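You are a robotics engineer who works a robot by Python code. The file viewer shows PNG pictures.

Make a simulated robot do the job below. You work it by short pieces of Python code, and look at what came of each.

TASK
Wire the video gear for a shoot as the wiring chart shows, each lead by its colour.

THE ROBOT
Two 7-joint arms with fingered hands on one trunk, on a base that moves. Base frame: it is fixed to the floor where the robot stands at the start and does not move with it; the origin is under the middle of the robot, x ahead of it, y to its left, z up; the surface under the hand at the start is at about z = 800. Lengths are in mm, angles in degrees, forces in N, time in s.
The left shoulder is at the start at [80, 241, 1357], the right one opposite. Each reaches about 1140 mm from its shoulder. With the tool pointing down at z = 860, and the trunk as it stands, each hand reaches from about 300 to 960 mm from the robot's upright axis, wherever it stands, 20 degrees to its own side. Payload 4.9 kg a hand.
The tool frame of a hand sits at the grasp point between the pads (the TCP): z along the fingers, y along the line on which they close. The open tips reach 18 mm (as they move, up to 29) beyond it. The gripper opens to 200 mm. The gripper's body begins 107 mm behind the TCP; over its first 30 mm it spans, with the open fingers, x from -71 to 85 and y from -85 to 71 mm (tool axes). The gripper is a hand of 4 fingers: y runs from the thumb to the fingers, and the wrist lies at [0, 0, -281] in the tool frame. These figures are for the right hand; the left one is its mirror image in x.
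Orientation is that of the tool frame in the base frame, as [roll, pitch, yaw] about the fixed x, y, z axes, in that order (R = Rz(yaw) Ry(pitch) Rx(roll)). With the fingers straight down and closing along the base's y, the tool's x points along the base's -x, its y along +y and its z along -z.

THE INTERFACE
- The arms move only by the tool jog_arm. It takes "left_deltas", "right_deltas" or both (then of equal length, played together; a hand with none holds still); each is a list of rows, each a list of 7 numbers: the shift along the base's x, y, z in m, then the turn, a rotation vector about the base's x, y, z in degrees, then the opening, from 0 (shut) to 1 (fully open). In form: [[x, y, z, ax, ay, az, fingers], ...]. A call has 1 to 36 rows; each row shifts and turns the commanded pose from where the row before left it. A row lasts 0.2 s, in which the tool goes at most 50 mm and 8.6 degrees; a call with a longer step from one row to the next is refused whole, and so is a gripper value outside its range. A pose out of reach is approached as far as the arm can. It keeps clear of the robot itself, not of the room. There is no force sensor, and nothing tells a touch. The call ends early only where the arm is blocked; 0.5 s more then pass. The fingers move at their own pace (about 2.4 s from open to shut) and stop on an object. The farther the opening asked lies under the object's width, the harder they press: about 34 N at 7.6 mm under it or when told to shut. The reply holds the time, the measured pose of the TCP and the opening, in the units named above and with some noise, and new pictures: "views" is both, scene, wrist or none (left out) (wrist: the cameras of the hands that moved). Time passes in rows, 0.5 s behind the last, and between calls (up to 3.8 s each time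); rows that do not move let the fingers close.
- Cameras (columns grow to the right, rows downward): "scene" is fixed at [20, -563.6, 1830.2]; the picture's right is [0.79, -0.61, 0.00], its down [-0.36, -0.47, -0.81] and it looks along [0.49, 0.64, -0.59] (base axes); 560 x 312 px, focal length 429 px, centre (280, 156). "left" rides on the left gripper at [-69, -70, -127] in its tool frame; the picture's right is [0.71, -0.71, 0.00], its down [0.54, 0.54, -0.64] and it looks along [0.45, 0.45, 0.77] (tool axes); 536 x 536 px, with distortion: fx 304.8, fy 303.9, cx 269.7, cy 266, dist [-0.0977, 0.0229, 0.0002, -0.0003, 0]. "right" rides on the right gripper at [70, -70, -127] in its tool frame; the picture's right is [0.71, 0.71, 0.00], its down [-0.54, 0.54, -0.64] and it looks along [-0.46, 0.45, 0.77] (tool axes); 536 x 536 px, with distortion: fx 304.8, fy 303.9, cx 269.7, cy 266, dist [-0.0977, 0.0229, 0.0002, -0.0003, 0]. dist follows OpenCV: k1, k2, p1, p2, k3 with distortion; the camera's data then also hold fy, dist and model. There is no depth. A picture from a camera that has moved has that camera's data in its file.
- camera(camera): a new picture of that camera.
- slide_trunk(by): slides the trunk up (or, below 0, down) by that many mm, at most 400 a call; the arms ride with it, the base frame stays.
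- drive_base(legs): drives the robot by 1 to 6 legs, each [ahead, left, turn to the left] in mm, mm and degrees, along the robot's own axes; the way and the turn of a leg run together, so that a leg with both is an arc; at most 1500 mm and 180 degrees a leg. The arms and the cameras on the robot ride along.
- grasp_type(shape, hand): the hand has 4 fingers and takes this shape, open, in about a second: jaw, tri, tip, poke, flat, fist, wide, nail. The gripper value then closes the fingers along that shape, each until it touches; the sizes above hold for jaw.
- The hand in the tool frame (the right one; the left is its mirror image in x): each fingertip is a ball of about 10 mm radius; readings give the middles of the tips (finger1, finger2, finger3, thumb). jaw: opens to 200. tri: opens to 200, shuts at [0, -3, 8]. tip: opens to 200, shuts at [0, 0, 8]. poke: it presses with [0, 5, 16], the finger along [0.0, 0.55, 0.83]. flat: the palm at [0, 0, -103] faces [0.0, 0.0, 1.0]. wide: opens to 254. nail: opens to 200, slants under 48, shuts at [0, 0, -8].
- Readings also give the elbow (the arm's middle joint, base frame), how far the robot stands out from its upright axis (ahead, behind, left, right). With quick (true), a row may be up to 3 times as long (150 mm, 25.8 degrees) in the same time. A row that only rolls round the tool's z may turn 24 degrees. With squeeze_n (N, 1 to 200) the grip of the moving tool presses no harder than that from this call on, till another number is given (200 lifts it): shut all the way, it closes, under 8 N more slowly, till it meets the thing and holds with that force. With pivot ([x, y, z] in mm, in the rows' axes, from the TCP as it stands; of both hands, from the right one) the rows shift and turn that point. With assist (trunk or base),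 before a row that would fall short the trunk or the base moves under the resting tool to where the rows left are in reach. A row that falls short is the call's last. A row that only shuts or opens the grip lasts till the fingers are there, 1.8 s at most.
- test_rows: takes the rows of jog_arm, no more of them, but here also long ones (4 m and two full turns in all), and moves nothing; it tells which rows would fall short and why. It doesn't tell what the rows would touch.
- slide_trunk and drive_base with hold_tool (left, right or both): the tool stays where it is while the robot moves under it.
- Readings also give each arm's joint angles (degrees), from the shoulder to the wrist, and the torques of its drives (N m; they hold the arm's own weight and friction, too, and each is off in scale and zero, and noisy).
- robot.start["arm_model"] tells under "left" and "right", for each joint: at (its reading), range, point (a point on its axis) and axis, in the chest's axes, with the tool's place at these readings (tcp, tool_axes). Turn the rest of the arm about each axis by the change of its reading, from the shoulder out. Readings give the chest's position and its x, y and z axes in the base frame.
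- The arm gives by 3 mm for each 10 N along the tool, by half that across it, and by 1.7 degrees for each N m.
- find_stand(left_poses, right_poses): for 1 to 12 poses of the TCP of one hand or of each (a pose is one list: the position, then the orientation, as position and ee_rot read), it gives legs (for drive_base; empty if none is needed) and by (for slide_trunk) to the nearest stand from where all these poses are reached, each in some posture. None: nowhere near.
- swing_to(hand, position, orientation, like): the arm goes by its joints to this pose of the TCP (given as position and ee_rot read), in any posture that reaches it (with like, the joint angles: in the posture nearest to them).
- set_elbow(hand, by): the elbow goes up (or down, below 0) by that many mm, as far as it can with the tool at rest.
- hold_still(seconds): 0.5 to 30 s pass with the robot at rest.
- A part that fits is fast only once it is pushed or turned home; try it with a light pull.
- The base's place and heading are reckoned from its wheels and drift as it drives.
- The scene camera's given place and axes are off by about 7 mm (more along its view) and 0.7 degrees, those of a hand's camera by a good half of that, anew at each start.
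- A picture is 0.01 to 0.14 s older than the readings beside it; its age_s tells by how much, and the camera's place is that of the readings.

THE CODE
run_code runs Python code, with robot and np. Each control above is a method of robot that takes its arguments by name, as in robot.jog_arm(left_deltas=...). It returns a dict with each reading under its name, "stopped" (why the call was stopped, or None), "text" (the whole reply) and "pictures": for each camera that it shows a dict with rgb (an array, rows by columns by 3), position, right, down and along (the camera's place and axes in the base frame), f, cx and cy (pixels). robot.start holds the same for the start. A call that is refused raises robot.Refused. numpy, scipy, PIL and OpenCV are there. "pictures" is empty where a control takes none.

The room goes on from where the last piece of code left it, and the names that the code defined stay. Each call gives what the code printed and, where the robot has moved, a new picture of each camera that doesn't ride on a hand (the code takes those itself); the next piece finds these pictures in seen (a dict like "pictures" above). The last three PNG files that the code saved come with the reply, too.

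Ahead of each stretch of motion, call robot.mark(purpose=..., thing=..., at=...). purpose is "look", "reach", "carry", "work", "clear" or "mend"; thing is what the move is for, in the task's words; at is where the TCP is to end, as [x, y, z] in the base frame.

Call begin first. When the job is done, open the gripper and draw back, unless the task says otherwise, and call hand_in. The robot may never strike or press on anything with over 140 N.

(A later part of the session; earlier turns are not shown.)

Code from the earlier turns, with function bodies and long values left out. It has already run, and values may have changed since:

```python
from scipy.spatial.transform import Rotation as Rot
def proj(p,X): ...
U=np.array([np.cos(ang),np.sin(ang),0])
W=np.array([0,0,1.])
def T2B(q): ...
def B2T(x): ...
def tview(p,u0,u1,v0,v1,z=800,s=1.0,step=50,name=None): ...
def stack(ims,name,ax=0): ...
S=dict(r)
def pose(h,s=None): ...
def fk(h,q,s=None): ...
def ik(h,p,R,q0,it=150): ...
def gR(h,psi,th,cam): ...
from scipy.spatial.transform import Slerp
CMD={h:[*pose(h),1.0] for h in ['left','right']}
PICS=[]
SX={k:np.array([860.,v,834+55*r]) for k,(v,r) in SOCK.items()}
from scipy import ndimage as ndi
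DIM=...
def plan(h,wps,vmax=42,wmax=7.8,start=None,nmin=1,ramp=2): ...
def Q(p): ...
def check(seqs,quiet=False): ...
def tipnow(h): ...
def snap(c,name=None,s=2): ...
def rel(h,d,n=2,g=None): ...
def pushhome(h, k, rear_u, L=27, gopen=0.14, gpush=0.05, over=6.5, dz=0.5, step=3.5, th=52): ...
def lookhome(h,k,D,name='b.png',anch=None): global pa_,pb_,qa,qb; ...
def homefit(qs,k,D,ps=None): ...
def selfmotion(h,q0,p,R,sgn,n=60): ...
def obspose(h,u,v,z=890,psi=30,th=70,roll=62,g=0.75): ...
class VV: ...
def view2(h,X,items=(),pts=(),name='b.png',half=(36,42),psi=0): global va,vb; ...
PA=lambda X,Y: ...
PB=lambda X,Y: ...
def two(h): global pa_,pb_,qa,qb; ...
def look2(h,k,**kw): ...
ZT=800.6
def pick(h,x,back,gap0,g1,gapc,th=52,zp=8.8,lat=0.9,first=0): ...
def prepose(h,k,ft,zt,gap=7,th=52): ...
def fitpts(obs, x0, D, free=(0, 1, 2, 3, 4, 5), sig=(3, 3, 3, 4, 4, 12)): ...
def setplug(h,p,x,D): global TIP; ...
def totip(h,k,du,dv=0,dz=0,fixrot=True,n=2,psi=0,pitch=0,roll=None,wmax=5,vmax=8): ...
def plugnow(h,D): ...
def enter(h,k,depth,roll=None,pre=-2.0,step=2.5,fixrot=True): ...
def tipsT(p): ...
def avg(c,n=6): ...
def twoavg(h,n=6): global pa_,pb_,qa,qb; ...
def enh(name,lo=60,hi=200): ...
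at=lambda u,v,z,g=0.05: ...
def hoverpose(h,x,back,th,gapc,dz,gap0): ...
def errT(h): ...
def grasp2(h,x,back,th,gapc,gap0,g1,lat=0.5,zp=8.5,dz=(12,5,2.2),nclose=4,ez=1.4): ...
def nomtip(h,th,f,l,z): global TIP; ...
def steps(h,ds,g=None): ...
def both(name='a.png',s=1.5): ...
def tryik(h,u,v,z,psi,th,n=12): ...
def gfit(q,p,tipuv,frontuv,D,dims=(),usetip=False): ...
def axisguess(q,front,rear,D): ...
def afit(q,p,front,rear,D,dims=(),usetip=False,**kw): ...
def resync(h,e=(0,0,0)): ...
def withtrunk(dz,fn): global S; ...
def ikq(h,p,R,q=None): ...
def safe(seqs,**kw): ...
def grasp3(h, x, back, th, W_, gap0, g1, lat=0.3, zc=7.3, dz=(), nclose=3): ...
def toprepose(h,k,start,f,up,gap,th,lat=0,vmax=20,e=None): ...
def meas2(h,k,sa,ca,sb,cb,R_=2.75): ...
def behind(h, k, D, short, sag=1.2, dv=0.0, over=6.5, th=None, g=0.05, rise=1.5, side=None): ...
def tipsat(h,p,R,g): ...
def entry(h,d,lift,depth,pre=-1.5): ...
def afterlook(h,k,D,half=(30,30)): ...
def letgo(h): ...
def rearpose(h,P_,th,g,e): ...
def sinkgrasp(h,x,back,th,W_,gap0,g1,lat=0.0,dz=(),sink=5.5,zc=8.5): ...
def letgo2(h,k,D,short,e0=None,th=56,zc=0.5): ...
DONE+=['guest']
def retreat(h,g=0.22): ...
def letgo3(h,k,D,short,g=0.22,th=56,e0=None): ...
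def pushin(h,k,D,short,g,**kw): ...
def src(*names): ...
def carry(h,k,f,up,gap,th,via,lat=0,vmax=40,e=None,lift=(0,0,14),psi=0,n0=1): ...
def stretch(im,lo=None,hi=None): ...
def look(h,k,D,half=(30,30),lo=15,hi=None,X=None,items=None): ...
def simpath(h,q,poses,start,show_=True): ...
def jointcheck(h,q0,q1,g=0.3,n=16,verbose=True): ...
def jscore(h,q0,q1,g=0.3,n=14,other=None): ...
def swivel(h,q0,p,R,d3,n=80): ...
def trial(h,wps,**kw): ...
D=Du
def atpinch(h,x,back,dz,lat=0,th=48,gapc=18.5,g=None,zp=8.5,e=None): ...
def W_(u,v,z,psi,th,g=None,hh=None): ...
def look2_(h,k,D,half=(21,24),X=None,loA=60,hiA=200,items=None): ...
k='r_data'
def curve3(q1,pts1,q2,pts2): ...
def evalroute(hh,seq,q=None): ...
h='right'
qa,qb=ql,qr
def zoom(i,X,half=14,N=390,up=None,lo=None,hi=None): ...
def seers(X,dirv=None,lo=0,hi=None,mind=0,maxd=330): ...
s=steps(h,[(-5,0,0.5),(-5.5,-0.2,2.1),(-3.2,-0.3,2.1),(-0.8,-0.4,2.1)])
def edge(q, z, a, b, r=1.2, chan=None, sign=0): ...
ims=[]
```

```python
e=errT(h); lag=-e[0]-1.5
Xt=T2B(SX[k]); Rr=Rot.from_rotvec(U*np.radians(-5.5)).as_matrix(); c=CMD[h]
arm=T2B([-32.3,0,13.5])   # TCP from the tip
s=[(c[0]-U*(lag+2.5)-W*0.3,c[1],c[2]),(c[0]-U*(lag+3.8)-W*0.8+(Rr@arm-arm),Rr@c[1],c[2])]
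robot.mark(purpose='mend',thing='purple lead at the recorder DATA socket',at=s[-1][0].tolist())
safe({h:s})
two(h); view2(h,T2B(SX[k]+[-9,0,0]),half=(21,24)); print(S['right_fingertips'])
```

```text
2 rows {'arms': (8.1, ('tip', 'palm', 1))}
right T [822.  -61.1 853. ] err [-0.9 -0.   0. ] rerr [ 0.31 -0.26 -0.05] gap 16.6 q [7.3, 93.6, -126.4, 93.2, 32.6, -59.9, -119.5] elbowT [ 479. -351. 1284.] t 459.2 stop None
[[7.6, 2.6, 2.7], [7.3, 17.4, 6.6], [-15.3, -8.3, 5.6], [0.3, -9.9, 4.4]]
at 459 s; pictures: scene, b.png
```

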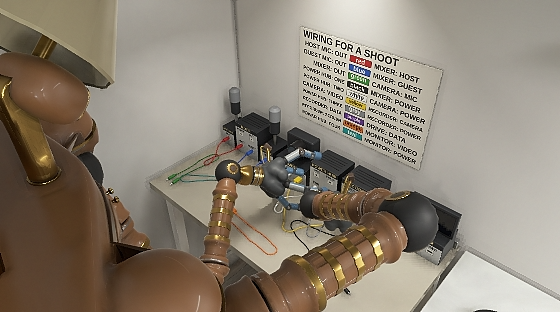

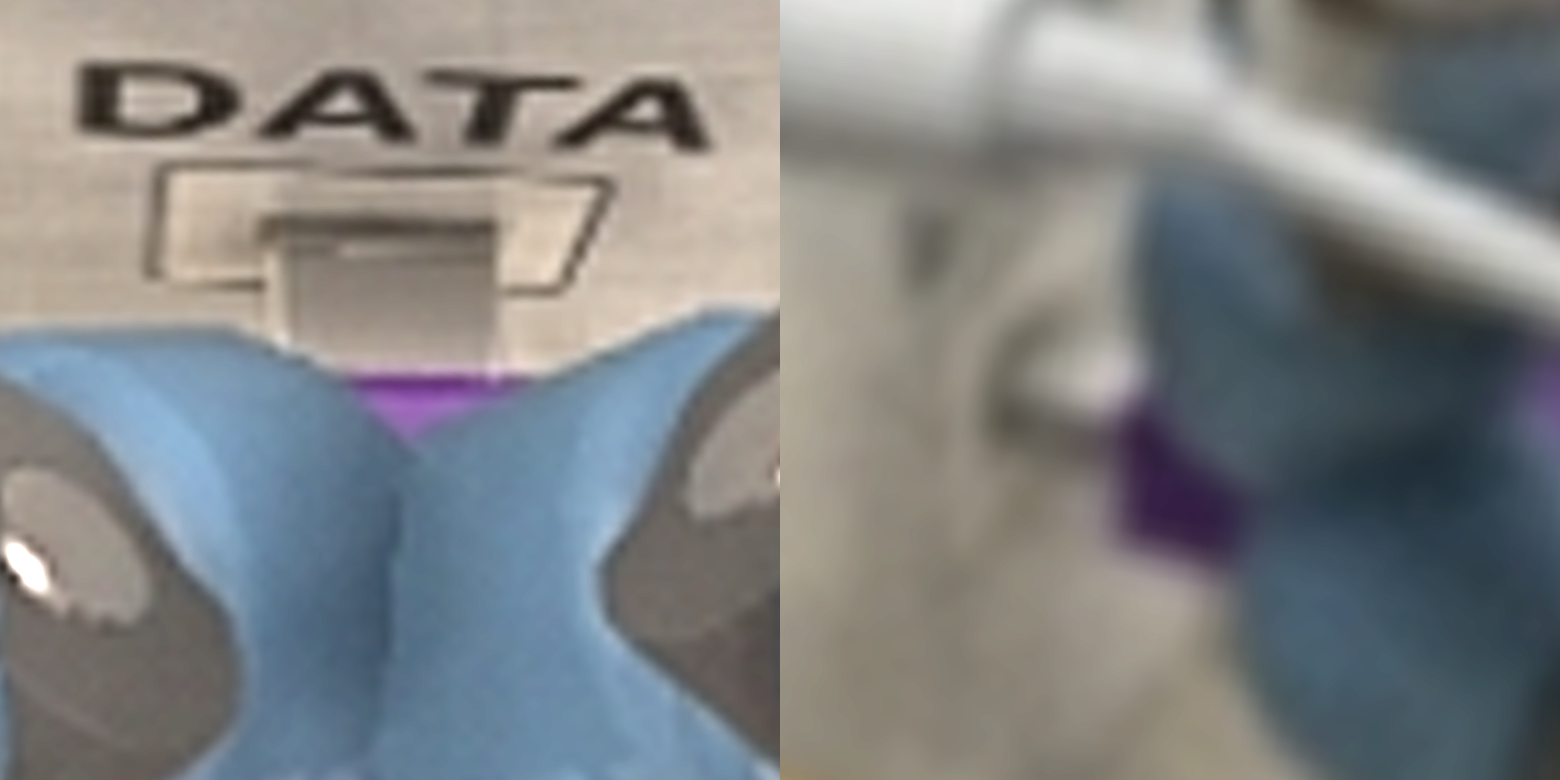

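```python
s=steps(h,[(2,0.1,0),(4,0,0),(6,-0.1,0)])
robot.mark(purpose='work',thing='purple lead into the recorder DATA socket',at=(pose(h)[0]+U*10).tolist())
safe({h:s})
look(h,k,D)
```

```text
3 rows {'dev': (4.0, ('right', 'rec', 'tip', 2)), 'arms': (7.7, ('tip', 'palm', 1))}
right T [825.4 -60.4 853.4] err [-3.5  0.8  0.4] rerr [ 0.38 -0.02 -0.27] gap 16.6 q [7.1, 93.5, -126.4, 92.4, 33.2, -59.2, -120.0] elbowT [ 476. -350. 1286.] t 460.5 stop None
[[7.6, 2.6, 2.7], [7.3, 17.4, 6.6], [-15.3, -8.3, 5.6], [0.3, -9.9, 4.4]]
[[829.8, -67.4, 855.1], [825.8, -78.8, 845.7], [826.1, -44.6, 844.2], [833.4, -53.3, 855.1]]
at 461 s; pictures: scene, b.png
```

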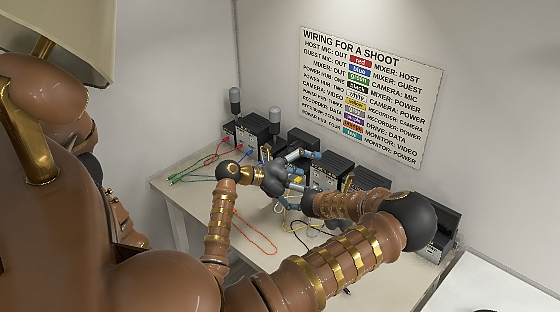

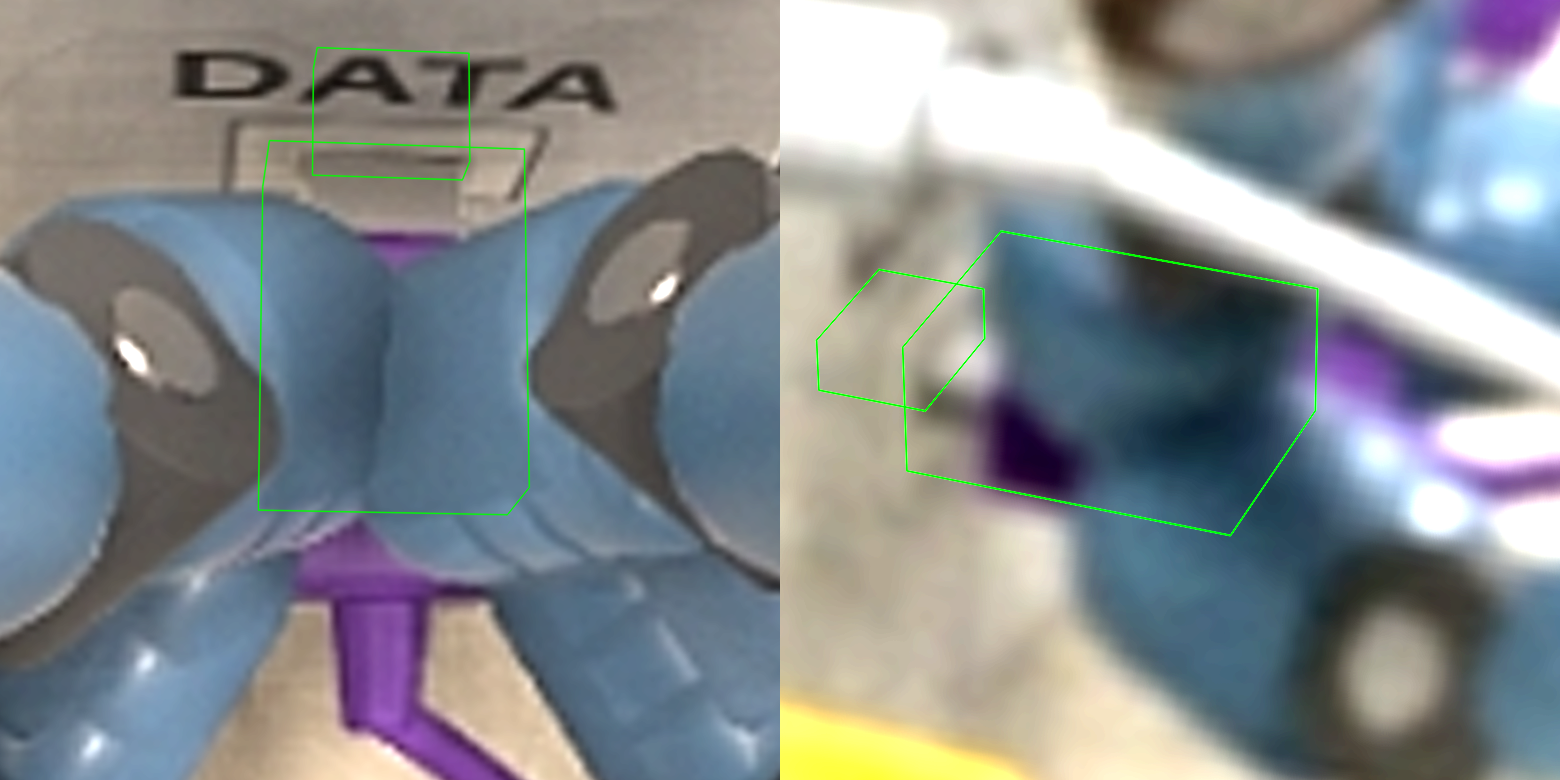

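```python
s=steps(h,[(2,-0.5,0.3),(4,-0.9,0.5)])
safe({h:s})
look(h,k,D)
```

```text
2 rows {'dev': (-0.0, ('right', 'rec', 'tip', 1)), 'arms': (8.4, ('tip', 'palm', 0))}
right T [827.4 -61.9 853. ] err [-5.4  0.1 -0.5] rerr [ 0.07  0.05 -0.15] gap 16.6 q [6.9, 93.5, -126.4, 91.8, 33.6, -59.0, -120.6] elbowT [ 476. -350. 1284.] t 463.6 stop None
[[7.6, 2.6, 2.7], [7.3, 17.4, 6.6], [-16.4, -8.3, 5.8], [0.3, -9.9, 4.4]]
[[831.9, -69.0, 854.7], [827.8, -80.4, 845.4], [827.8, -45.5, 842.9], [835.4, -54.8, 854.7]]
at 464 s; pictures: scene, b.png
```

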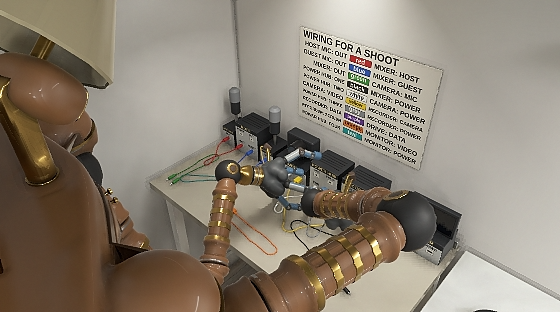

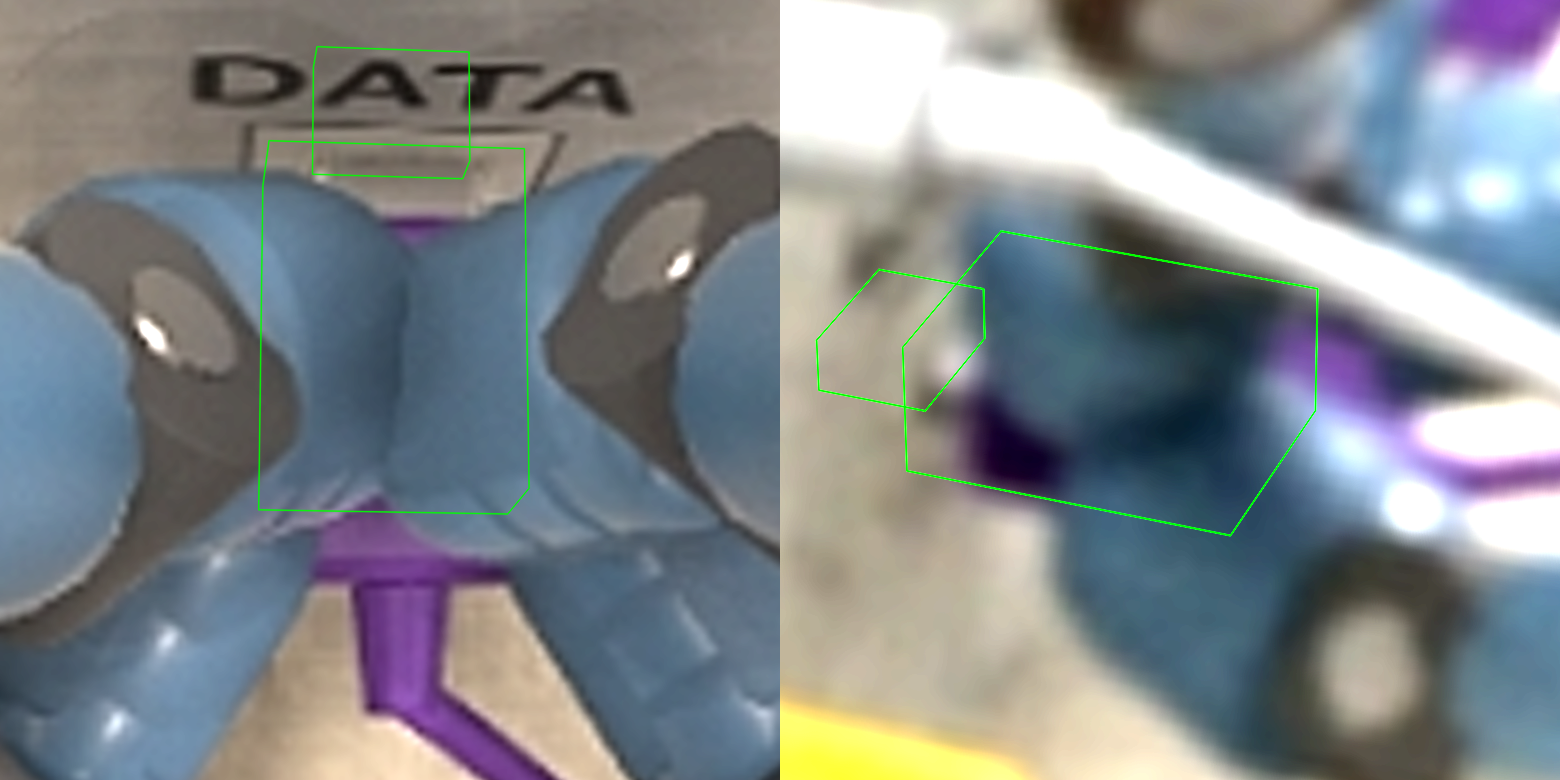

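```python
s=steps(h,[(2.8,-0.1,-0.1),(5.5,-0.2,-0.2),(8,-0.3,-0.2)])
safe({h:s})
look(h,k,D)
```

```text
3 rows {'dev': (-8.0, ('right', 'rec', 'tip', 2)), 'arms': (9.5, ('tip', 'palm', 0))}
right T [832.3 -60.3 854.7] err [-8.6  2.   1.4] rerr [ 0.03  0.12 -0.12] gap 17.0 q [6.7, 93.5, -126.3, 90.6, 34.2, -58.2, -121.4] elbowT [ 479. -347. 1283.] t 466.8 stop None
[[7.6, 1.9, 1.5], [7.3, 17.4, 6.6], [-15.3, -8.1, 5.8], [0.3, -9.9, 4.4]]
[[836.2, -66.7, 857.5], [832.7, -78.8, 847.1], [833.0, -44.8, 845.2], [840.3, -53.2, 856.4]]
at 467 s; pictures: scene, b.png
```

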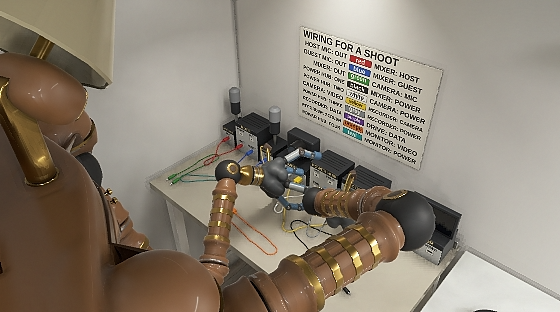

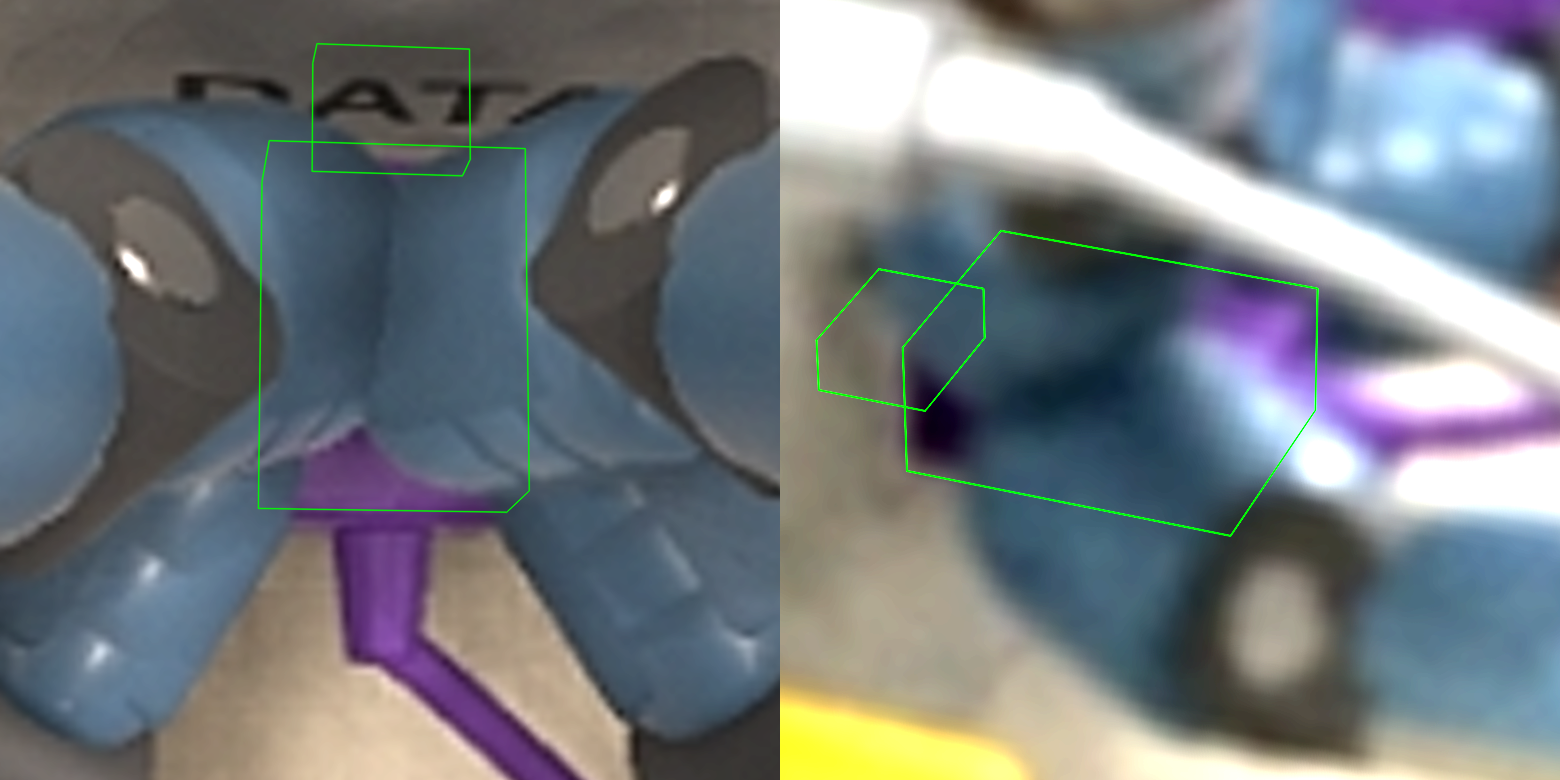

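```python
robot.mark(purpose='clear',thing='purple lead at the recorder DATA socket',at=(pose(h)[0]-U*35+W*30).tolist())
s=steps(h,[(-7.5,1.2,0.5)])+steps(h,[(-11,1.0,2),(-15,0.6,3.5),(-20,0.3,5)],g=0.19)
safe({h:s},squeeze_n=2)
look(h,k,D)
ps_=snap('scene'); qs_=Q(ps_); tview(qs_,490,870,-60,640,z=ZT+5,s=2.2,step=20,name='a.png');
```

```text
4 rows {'dev': (-4.2, ('right', 'rec', 'tip', 1)), 'arms': (8.3, ('tip', 'palm', 0))}
right T [821.1 -61.7 857.9] err [ 0.2  0.4 -0.4] rerr [ 0.06 -0.26 -0.17] gap 39.0 q [7.6, 94.0, -126.1, 93.8, 32.9, -60.3, -119.8] elbowT [ 475. -352. 1288.] t 468.5 stop None
[[28.6, -0.4, 7.6], [0.2, 29.0, 7.2], [-30.5, 0.4, 8.7], [-0.2, -28.9, 8.1]]
[[840.5, -80.0, 870.5], [813.3, -84.6, 840.4], [813.0, -43.2, 833.4], [840.3, -39.9, 865.3]]
at 468 s; pictures: scene, b.png, a.png
```

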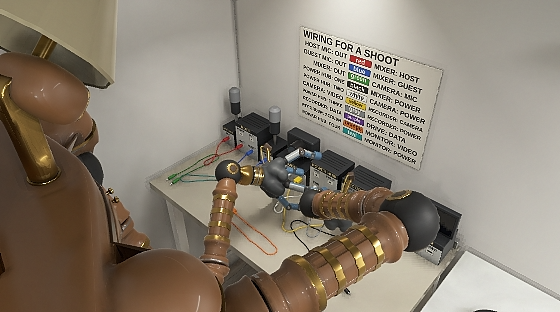

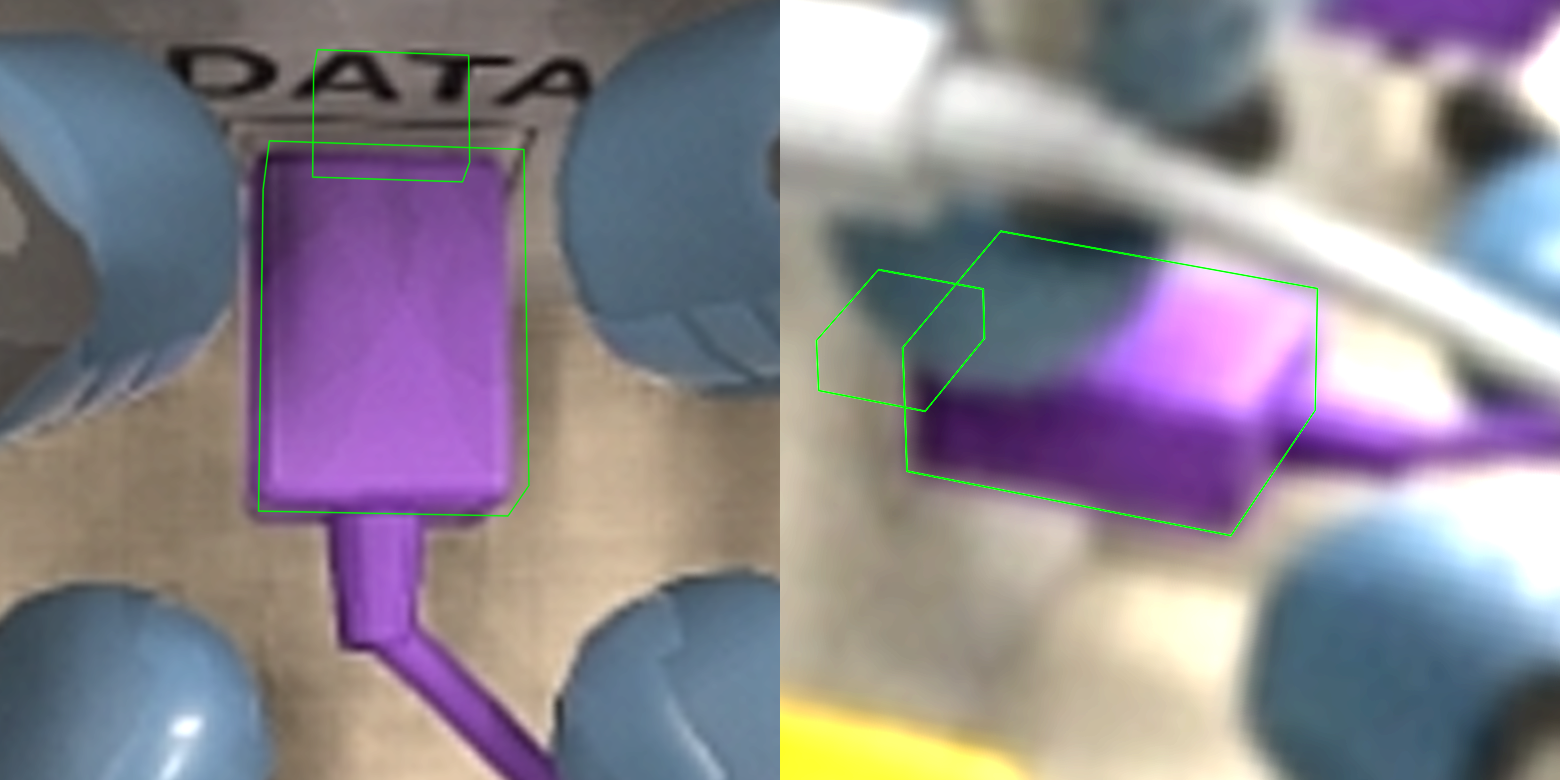

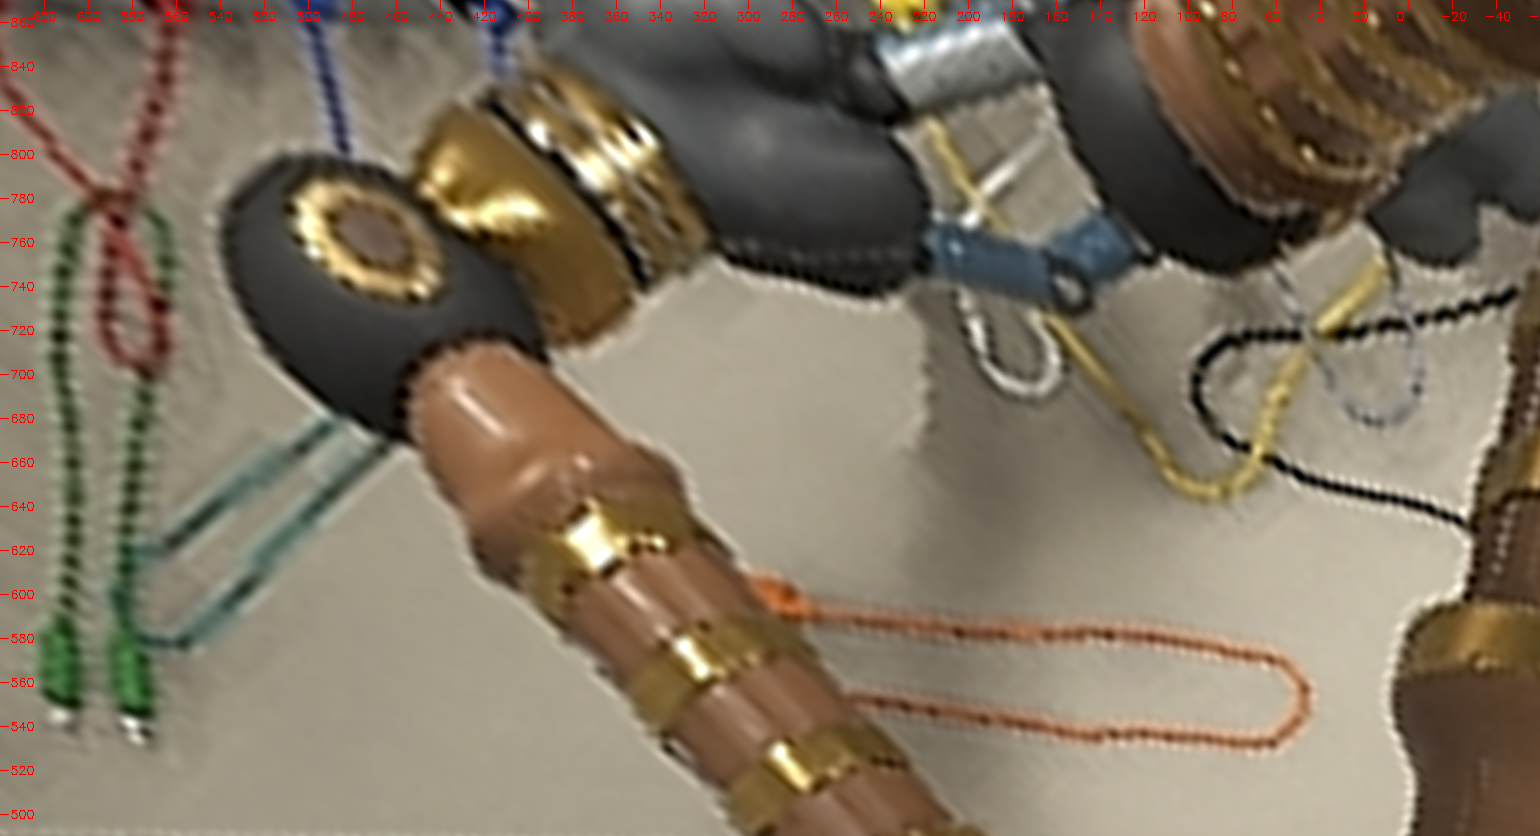

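```python
idx=[i for i in range(len(PICS)-7,len(PICS)) if 'dist' in PICS[i]]; print([(i,B2T(PICS[i]['tcp']).round().tolist()) for i in idx])
iA0,iB0,iA1,iB1=idx[-4:]
r1=[zoom(i,SX[k]+[-2,0,3],half=15) for i in (iA0,iA1,341,343)]
r1[2]=zoom(341,SX['drive']+[-2,0,3],half=15); r1[3]=zoom(343,SX['drive']+[-2,0,3],half=15)
r2=[zoom(i,SX[k]+[-10,0,0],half=28) for i in (iB0,iB1)]+[zoom(i,SX['drive']+[-10,0,0],half=28) for i in (342,344)]
stack([np.concatenate(r1,1),np.concatenate(r2,1)],'a.png',0)
```

```text
[(366, [827.0, -62.0, 853.0]), (367, [775.0, 106.0, 937.0]), (368, [832.0, -60.0, 855.0]), (369, [776.0, 105.0, 937.0]), (370, [821.0, -62.0, 858.0]), (371, [776.0, 105.0, 936.0])]
at 468 s; pictures: a.png
```

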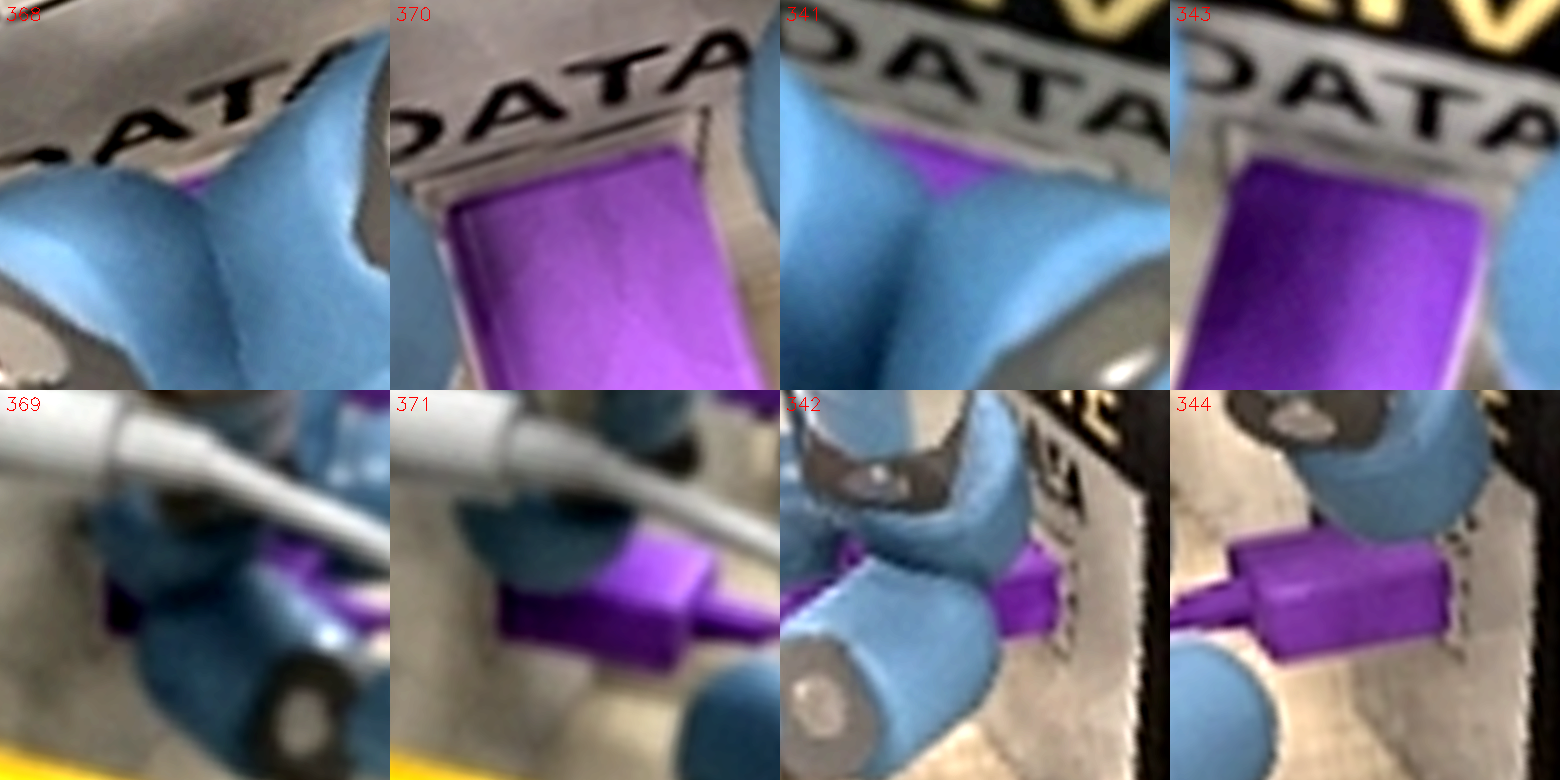

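```python
def gapmeas(i,kk,H=5.5,vs=(-6,6),show_=False):
    q=Q(PICS[i]); s0=SX[kk]; vv_=np.linspace(vs[0],vs[1],13); tt=np.arange(-4,7,.05)
    X=np.zeros((len(tt),13,3)); X[...,0]=s0[0]+tt[:,None]; X[...,1]=s0[1]+vv_; X[...,2]=s0[2]+H
    uv=proj(q,T2B(X)); pr=np.stack([ndi.map_coordinates(q['rgb'][...,c].astype(float),[uv[...,1],uv[...,0]],order=3).mean(1) for c in range(3)],1)
    cam=B2T(q['position']); tana=(s0[0]-cam[0])/(cam[2]-s0[2]-H)
    sat=(pr.max(1)-pr.min(1))/pr.max(1); mid=(sat[:20].mean()+sat[-60:].mean())/2; j=np.where(sat>mid)[0].max()
    lum=pr.mean(1); seg=slice(j+14,j+75); jf=j+14+np.argmin(lum[seg])
    return round(tana,3),round(tt[jf]-tt[j],2),round((tt[jf]-tt[j])-(9.3-H)*tana,2),tt,lum,sat
for i,kk in ((370,'r_data'),(343,'drive')): print(i,kk,gapmeas(i,kk)[:3])
for kk in ('r_camera','c_video'):
    for i,p in enumerate(PICS):
        if 'dist' in p and np.abs(B2T(p['tcp'])-SX[kk]-[-40,0,25]).max()<22 and np.hypot(*np.array(p['tips'])[0,:2])>19 and 140<i<185: print(i,kk,B2T(p['tcp']).round(),gapmeas(i,kk)[:3])
```

```text
370 r_data (np.float64(0.379), np.float64(2.45), np.float64(1.01))
343 drive (np.float64(0.481), np.float64(2.35), np.float64(0.52))
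152 r_camera [817.   1. 861.] (np.float64(0.446), np.float64(1.9), np.float64(0.21))
158 r_camera [802.   3. 874.] (np.float64(0.491), np.float64(1.7), np.float64(-0.17))
176 c_video [803. 212. 879.] (np.float64(0.641), np.float64(2.4), np.float64(-0.03))
at 468 s; pictures: none, as the robot has not moved
```

```python
e0=errT(h); s=[rearpose(h,[811,SX[k][1],SX[k][2]+0.5],52,0.12,e0)]
c0=CMD[h]; CMD[h]=list(s[0]); S_bak=dict(S)
r_=10+100*0.06; s_=r_/2**.5
def behind2(h,k,D,short,th,g,e,over=7.5,sag=0,dv=0,rise=0.5,side=None):
    s_=(10+100*g)/2**.5; ax=np.sqrt(100-max(s_-D['W']/2,0)**2); u0=SX[k][0]-short-D['L']-ax; u1=u0+short+over
    sg=(-1 if h=='right' else 1) if side is None else side; n=max(3,int(np.ceil((u1-u0)/3)))
    at=lambda u,a=0: rearpose(h,[u,SX[k][1]+dv+sg*1.5*a,SX[k][2]-sag+rise*a],th,g,e)
    return [at(u0-4),at(u0-1.5)]+[at(u0+(u1-u0)*(i+1)/n,(i+1)/n) for i in range(n)]
CMD[h]=c0
s+=behind2(h,k,D,0.7,52,0.07,e0,over=7.5,dv=0.3)
robot.mark(purpose='work',thing='purple lead into the recorder DATA socket',at=s[-1][0].tolist())
safe({h:s},squeeze_n=200)
look(h,k,D); print(gapmeas(len(PICS)-2,k,vs=(-1.5,1.5))[:3])
```

```text
6 rows {'dev': (3.7, ('right', 'rec', 'tip', 5)), 'arms': (23.0, ('tip', 'base', 1))}
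right T [819.2 -64.2 855.7] err [-8.8 -0.1  0.2] rerr [0.24 0.29 0.2 ] gap 14.8 q [11.0, 91.4, -124.8, 95.3, 25.1, -58.2, -113.3] elbowT [ 470. -378. 1268.] t 470.1 stop None
[[12.1, -0.4, 4.9], [1.3, 15.5, 7.0], [-17.7, 0.0, 7.9], [-0.2, -12.5, 6.3]]
[[828.6, -72.4, 859.6], [818.5, -76.0, 843.4], [817.6, -51.6, 841.0], [829.5, -55.2, 858.7]]
(np.float64(0.444), np.float64(2.2), np.float64(0.51))
at 470 s; pictures: scene, b.png
```

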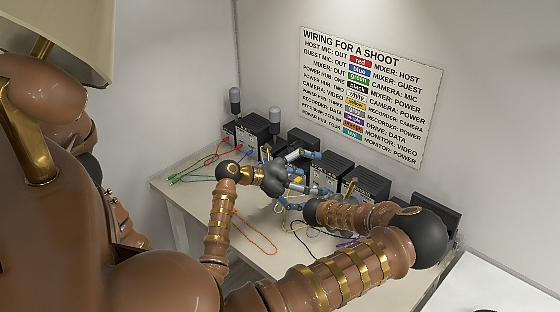

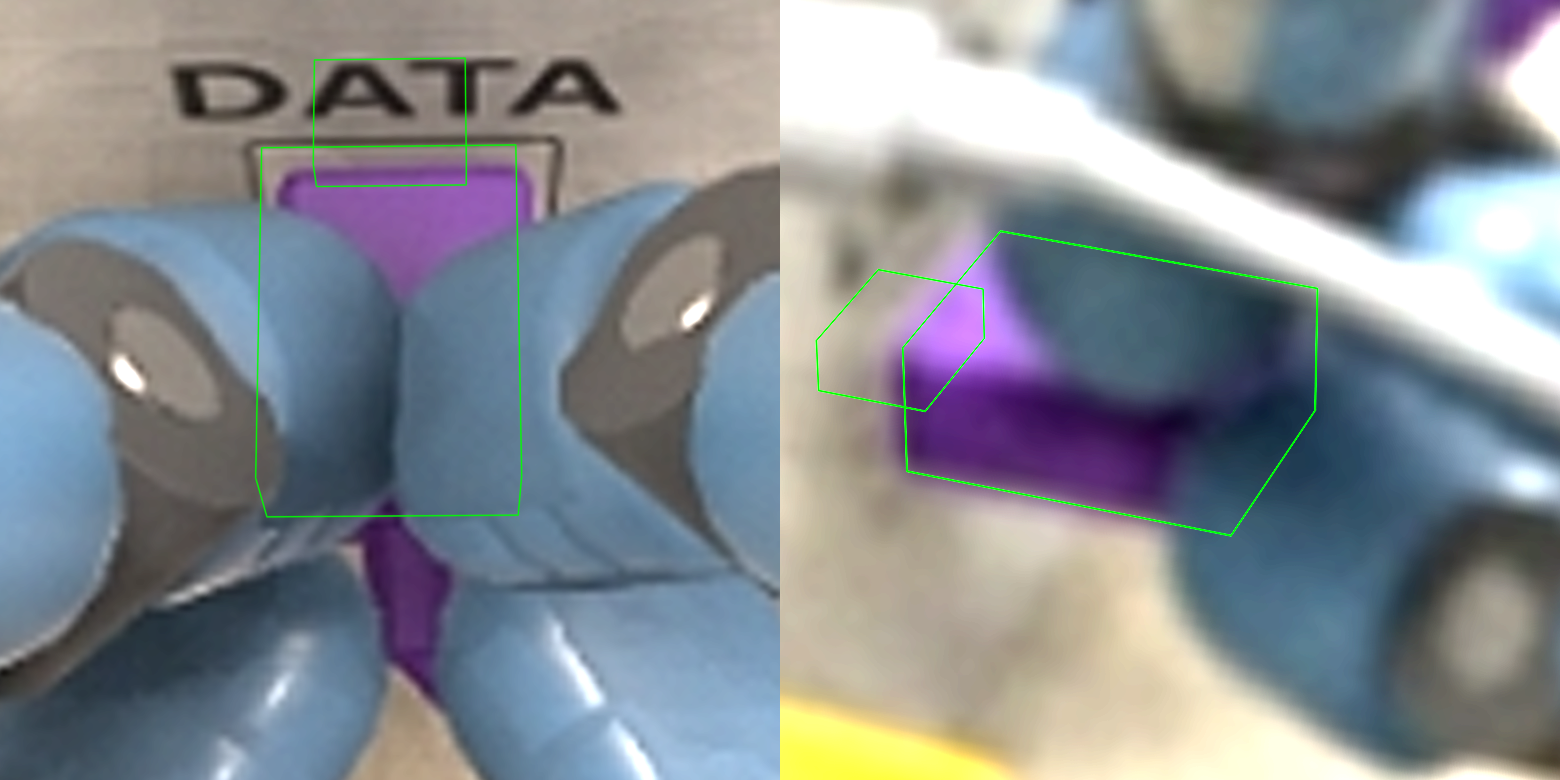

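```python
DONE.append('r_data')
sc=[i for i,p in enumerate(PICS) if 'dist' not in p]; print(sc[-8:])
lf=[i for i in range(300,335) if 'dist' in PICS[i] and B2T(PICS[i]['tcp'])[2]>1200]; print(lf)
stack([tview(Q(PICS[i]),660,860,270,470,z=ZT+5,s=4,step=20) for i in (sc[-3],lf[0])],'a.png',1)
q=np.array(S['left_joint angles'])
for tgt in [(765,350,830,-60,42),(820,80,906,0,42),(765,350,830,-60,42),(750,100,900,-40,42),(760,-150,890,-15,42),(820,-230,851,0,42)]:
    st=(fk('left',q)[0],fk('left',q)[1],0.1)
    for p,R,g in plan('left',[W_(*tgt,hh='left')],start=st,vmax=30,wmax=6): q,e=ik('left',p,R,q)
    print(tgt,round(e,1),q.round(),B2T(fk('left',q)[2][3]).round())
```

```text
[246, 288, 302, 314, 324, 345, 348, 372]
[322]
(765, 350, 830, -60, 42) 0.3 [  13.   30.   35.   89.   28. -115.   53.] [368. 260. 911.]
(820, 80, 906, 0, 42) 0.0 [-30.  23.  29. 110. -16. -88. 137.] [289. 108. 883.]
(765, 350, 830, -60, 42) 0.0 [  12.   30.   36.   89.   28. -115.   53.] [369. 258. 912.]
(750, 100, 900, -40, 42) 0.0 [ -19.   17.   33.  117.   20. -100.   98.] [275. 163. 865.]
(760, -150, 890, -15, 42) 0.0 [-42.  24.  21. 104. -18. -85. 144.] [262.  64. 887.]
(820, -230, 851, 0, 42) 0.0 [-44.  36.  19.  78. -34. -76. 166.] [303.  -5. 943.]
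at 470 s; pictures: a.png
```

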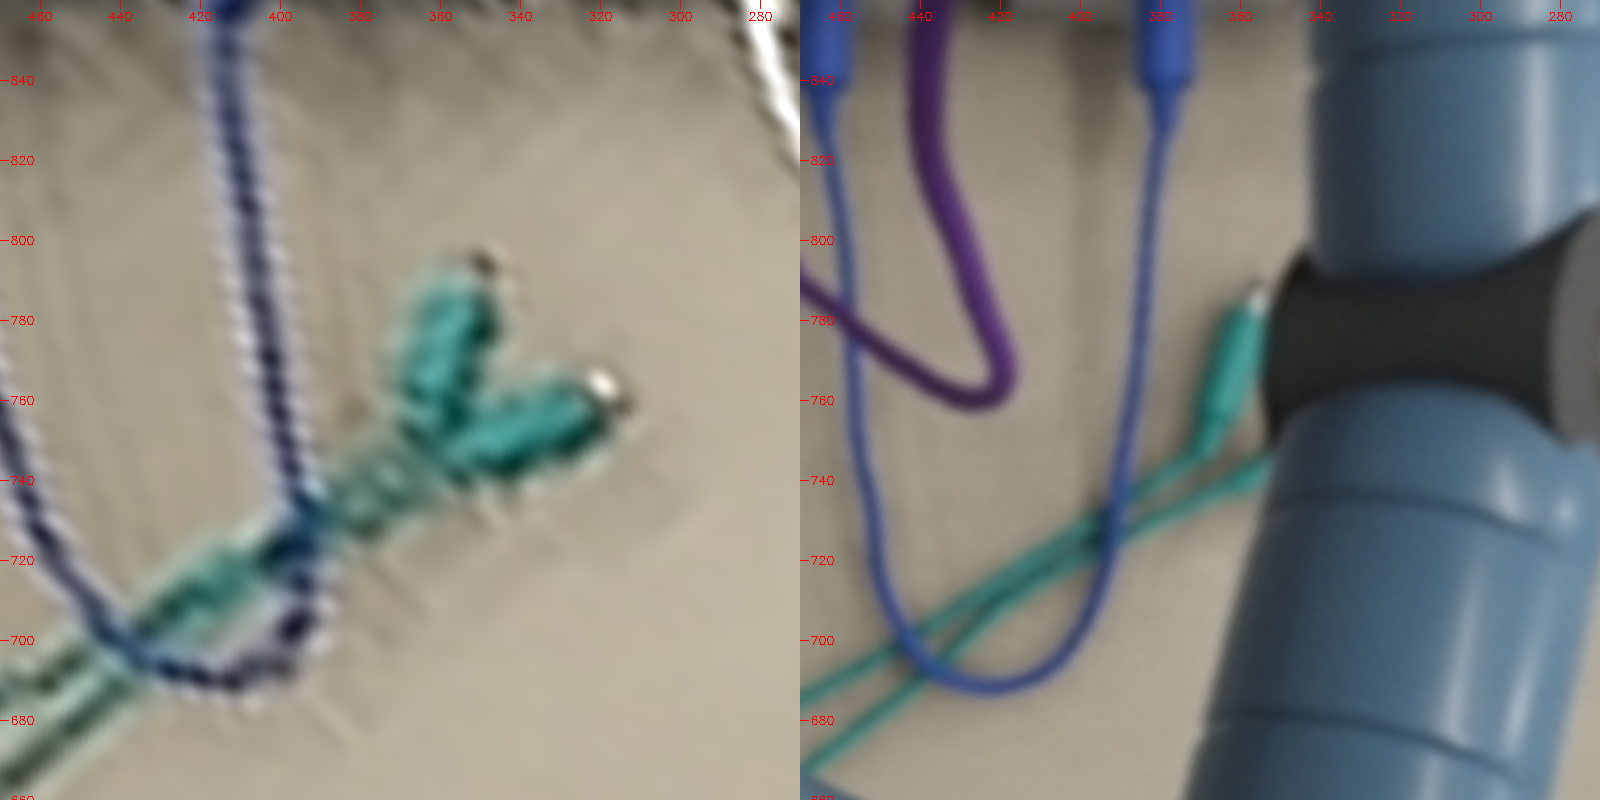

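```python
robot.mark(purpose='clear',thing='purple lead at the recorder DATA socket',at=(pose(h)[0]-U*25+W*25).tolist())
sr0=steps('right',[(-9,1,0.3)])+steps('right',[(-11,1,1),(-15,1,4),(-24,0,18)],g=0.2)
safe({'right':sr0},squeeze_n=2); print(S['right_fingertips'])
D=DIM['barrel']; xt=np.array([757,322,ZT+5.85,-67,0,0]); hv=hoverpose('left',xt,14,25,11.7,34,24)
cl=CMD['left']; sl=plan('left',[(T2B([755,190,945]),Slerp([0,1],Rot.from_matrix([cl[1],hv[1]]))(0.45).as_matrix(),0.4),(T2B([752,295,915]),Slerp([0,1],Rot.from_matrix([cl[1],hv[1]]))(0.9).as_matrix(),hv[2]),hv],vmax=32,wmax=8.3)
ob=obspose('right',778,-85,935); c=CMD['right']
sr=plan('right',[(T2B([770,-75,925]),Slerp([0,1],Rot.from_matrix([c[1],ob[1]]))(0.4).as_matrix(),0.5),(ob[0],ob[1],0.75)],vmax=25)
sr=[tuple(CMD['right'])]*2+sr
print(len(sl),len(sr),evalroute('left',sl)[3][-1].round()); check({'left':sl,'right':sr})
```

```text
4 rows {'arms': (23.5, ('tip', 'base', 1))}
right T [804.4 -64.2 874.2] err [ 0.3 -0.1  0.7] rerr [ 0.12 -0.27  0.08] gap 40.9 q [12.3, 93.0, -124.1, 100.0, 24.8, -61.3, -112.2] elbowT [ 464. -389. 1283.] t 471.5 stop None
[[30.0, -0.5, 7.7], [0.2, 31.2, 6.9], [-30.4, 0.5, 8.4], [0.2, -30.6, 8.2]]
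14 11 [  50.   33.  -29.   94.   44. -112.   74.]
check 14 rows ikerr 0.2 {'wall': (183.9, ('left', 'wrist', 13)), 'back': (153.8, ('right', 'tip', 2)), 'table': (29.9, ('left', 'tip', 13)), 'dev': (14.3, ('right', 'rec', 'tip', 2)), 'arms': (63.9, ('tip', 'prox', 0))} {'left': [50.0, 33.0, -29.0, 94.0, 44.0, -112.0, 74.0], 'right': [42.0, 70.0, -108.0, 108.0, -3.0, -32.0, -86.0]}
at 472 s; pictures: scene
```

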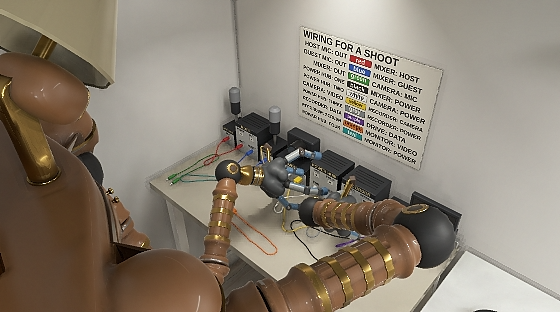

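```python
robot.mark(purpose='reach',thing='teal lead, first plug',at=hv[0].tolist())
safe({'left':sl,'right':sr})
h='left';k='four';two(h);both()
tview(qa,690,830,270,410,z=ZT+5.85,s=6,step=10,name='b.png');
```

```text
14 rows {}
left T [755.5 324.3 858. ] err [-0.3 -0.4  1. ] rerr [-0.15 -0.28  0.37] gap 41.9 q [54.3, 33.8, -34.5, 95.3, 46.9, -110.4, 76.9] elbowT [334. 403. 930.] t 475.9 stop None
right T [778.6 -84.3 935.4] err [0.6 0.7 0.4] rerr [-0.11  0.12  0.01] gap 147.4 q [42.5, 70.3, -108.1, 109.5, -2.6, -33.0, -87.0] elbowT [ 324. -557. 1120.] t 475.9 stop None
at 476 s; pictures: scene, a.png, b.png
```

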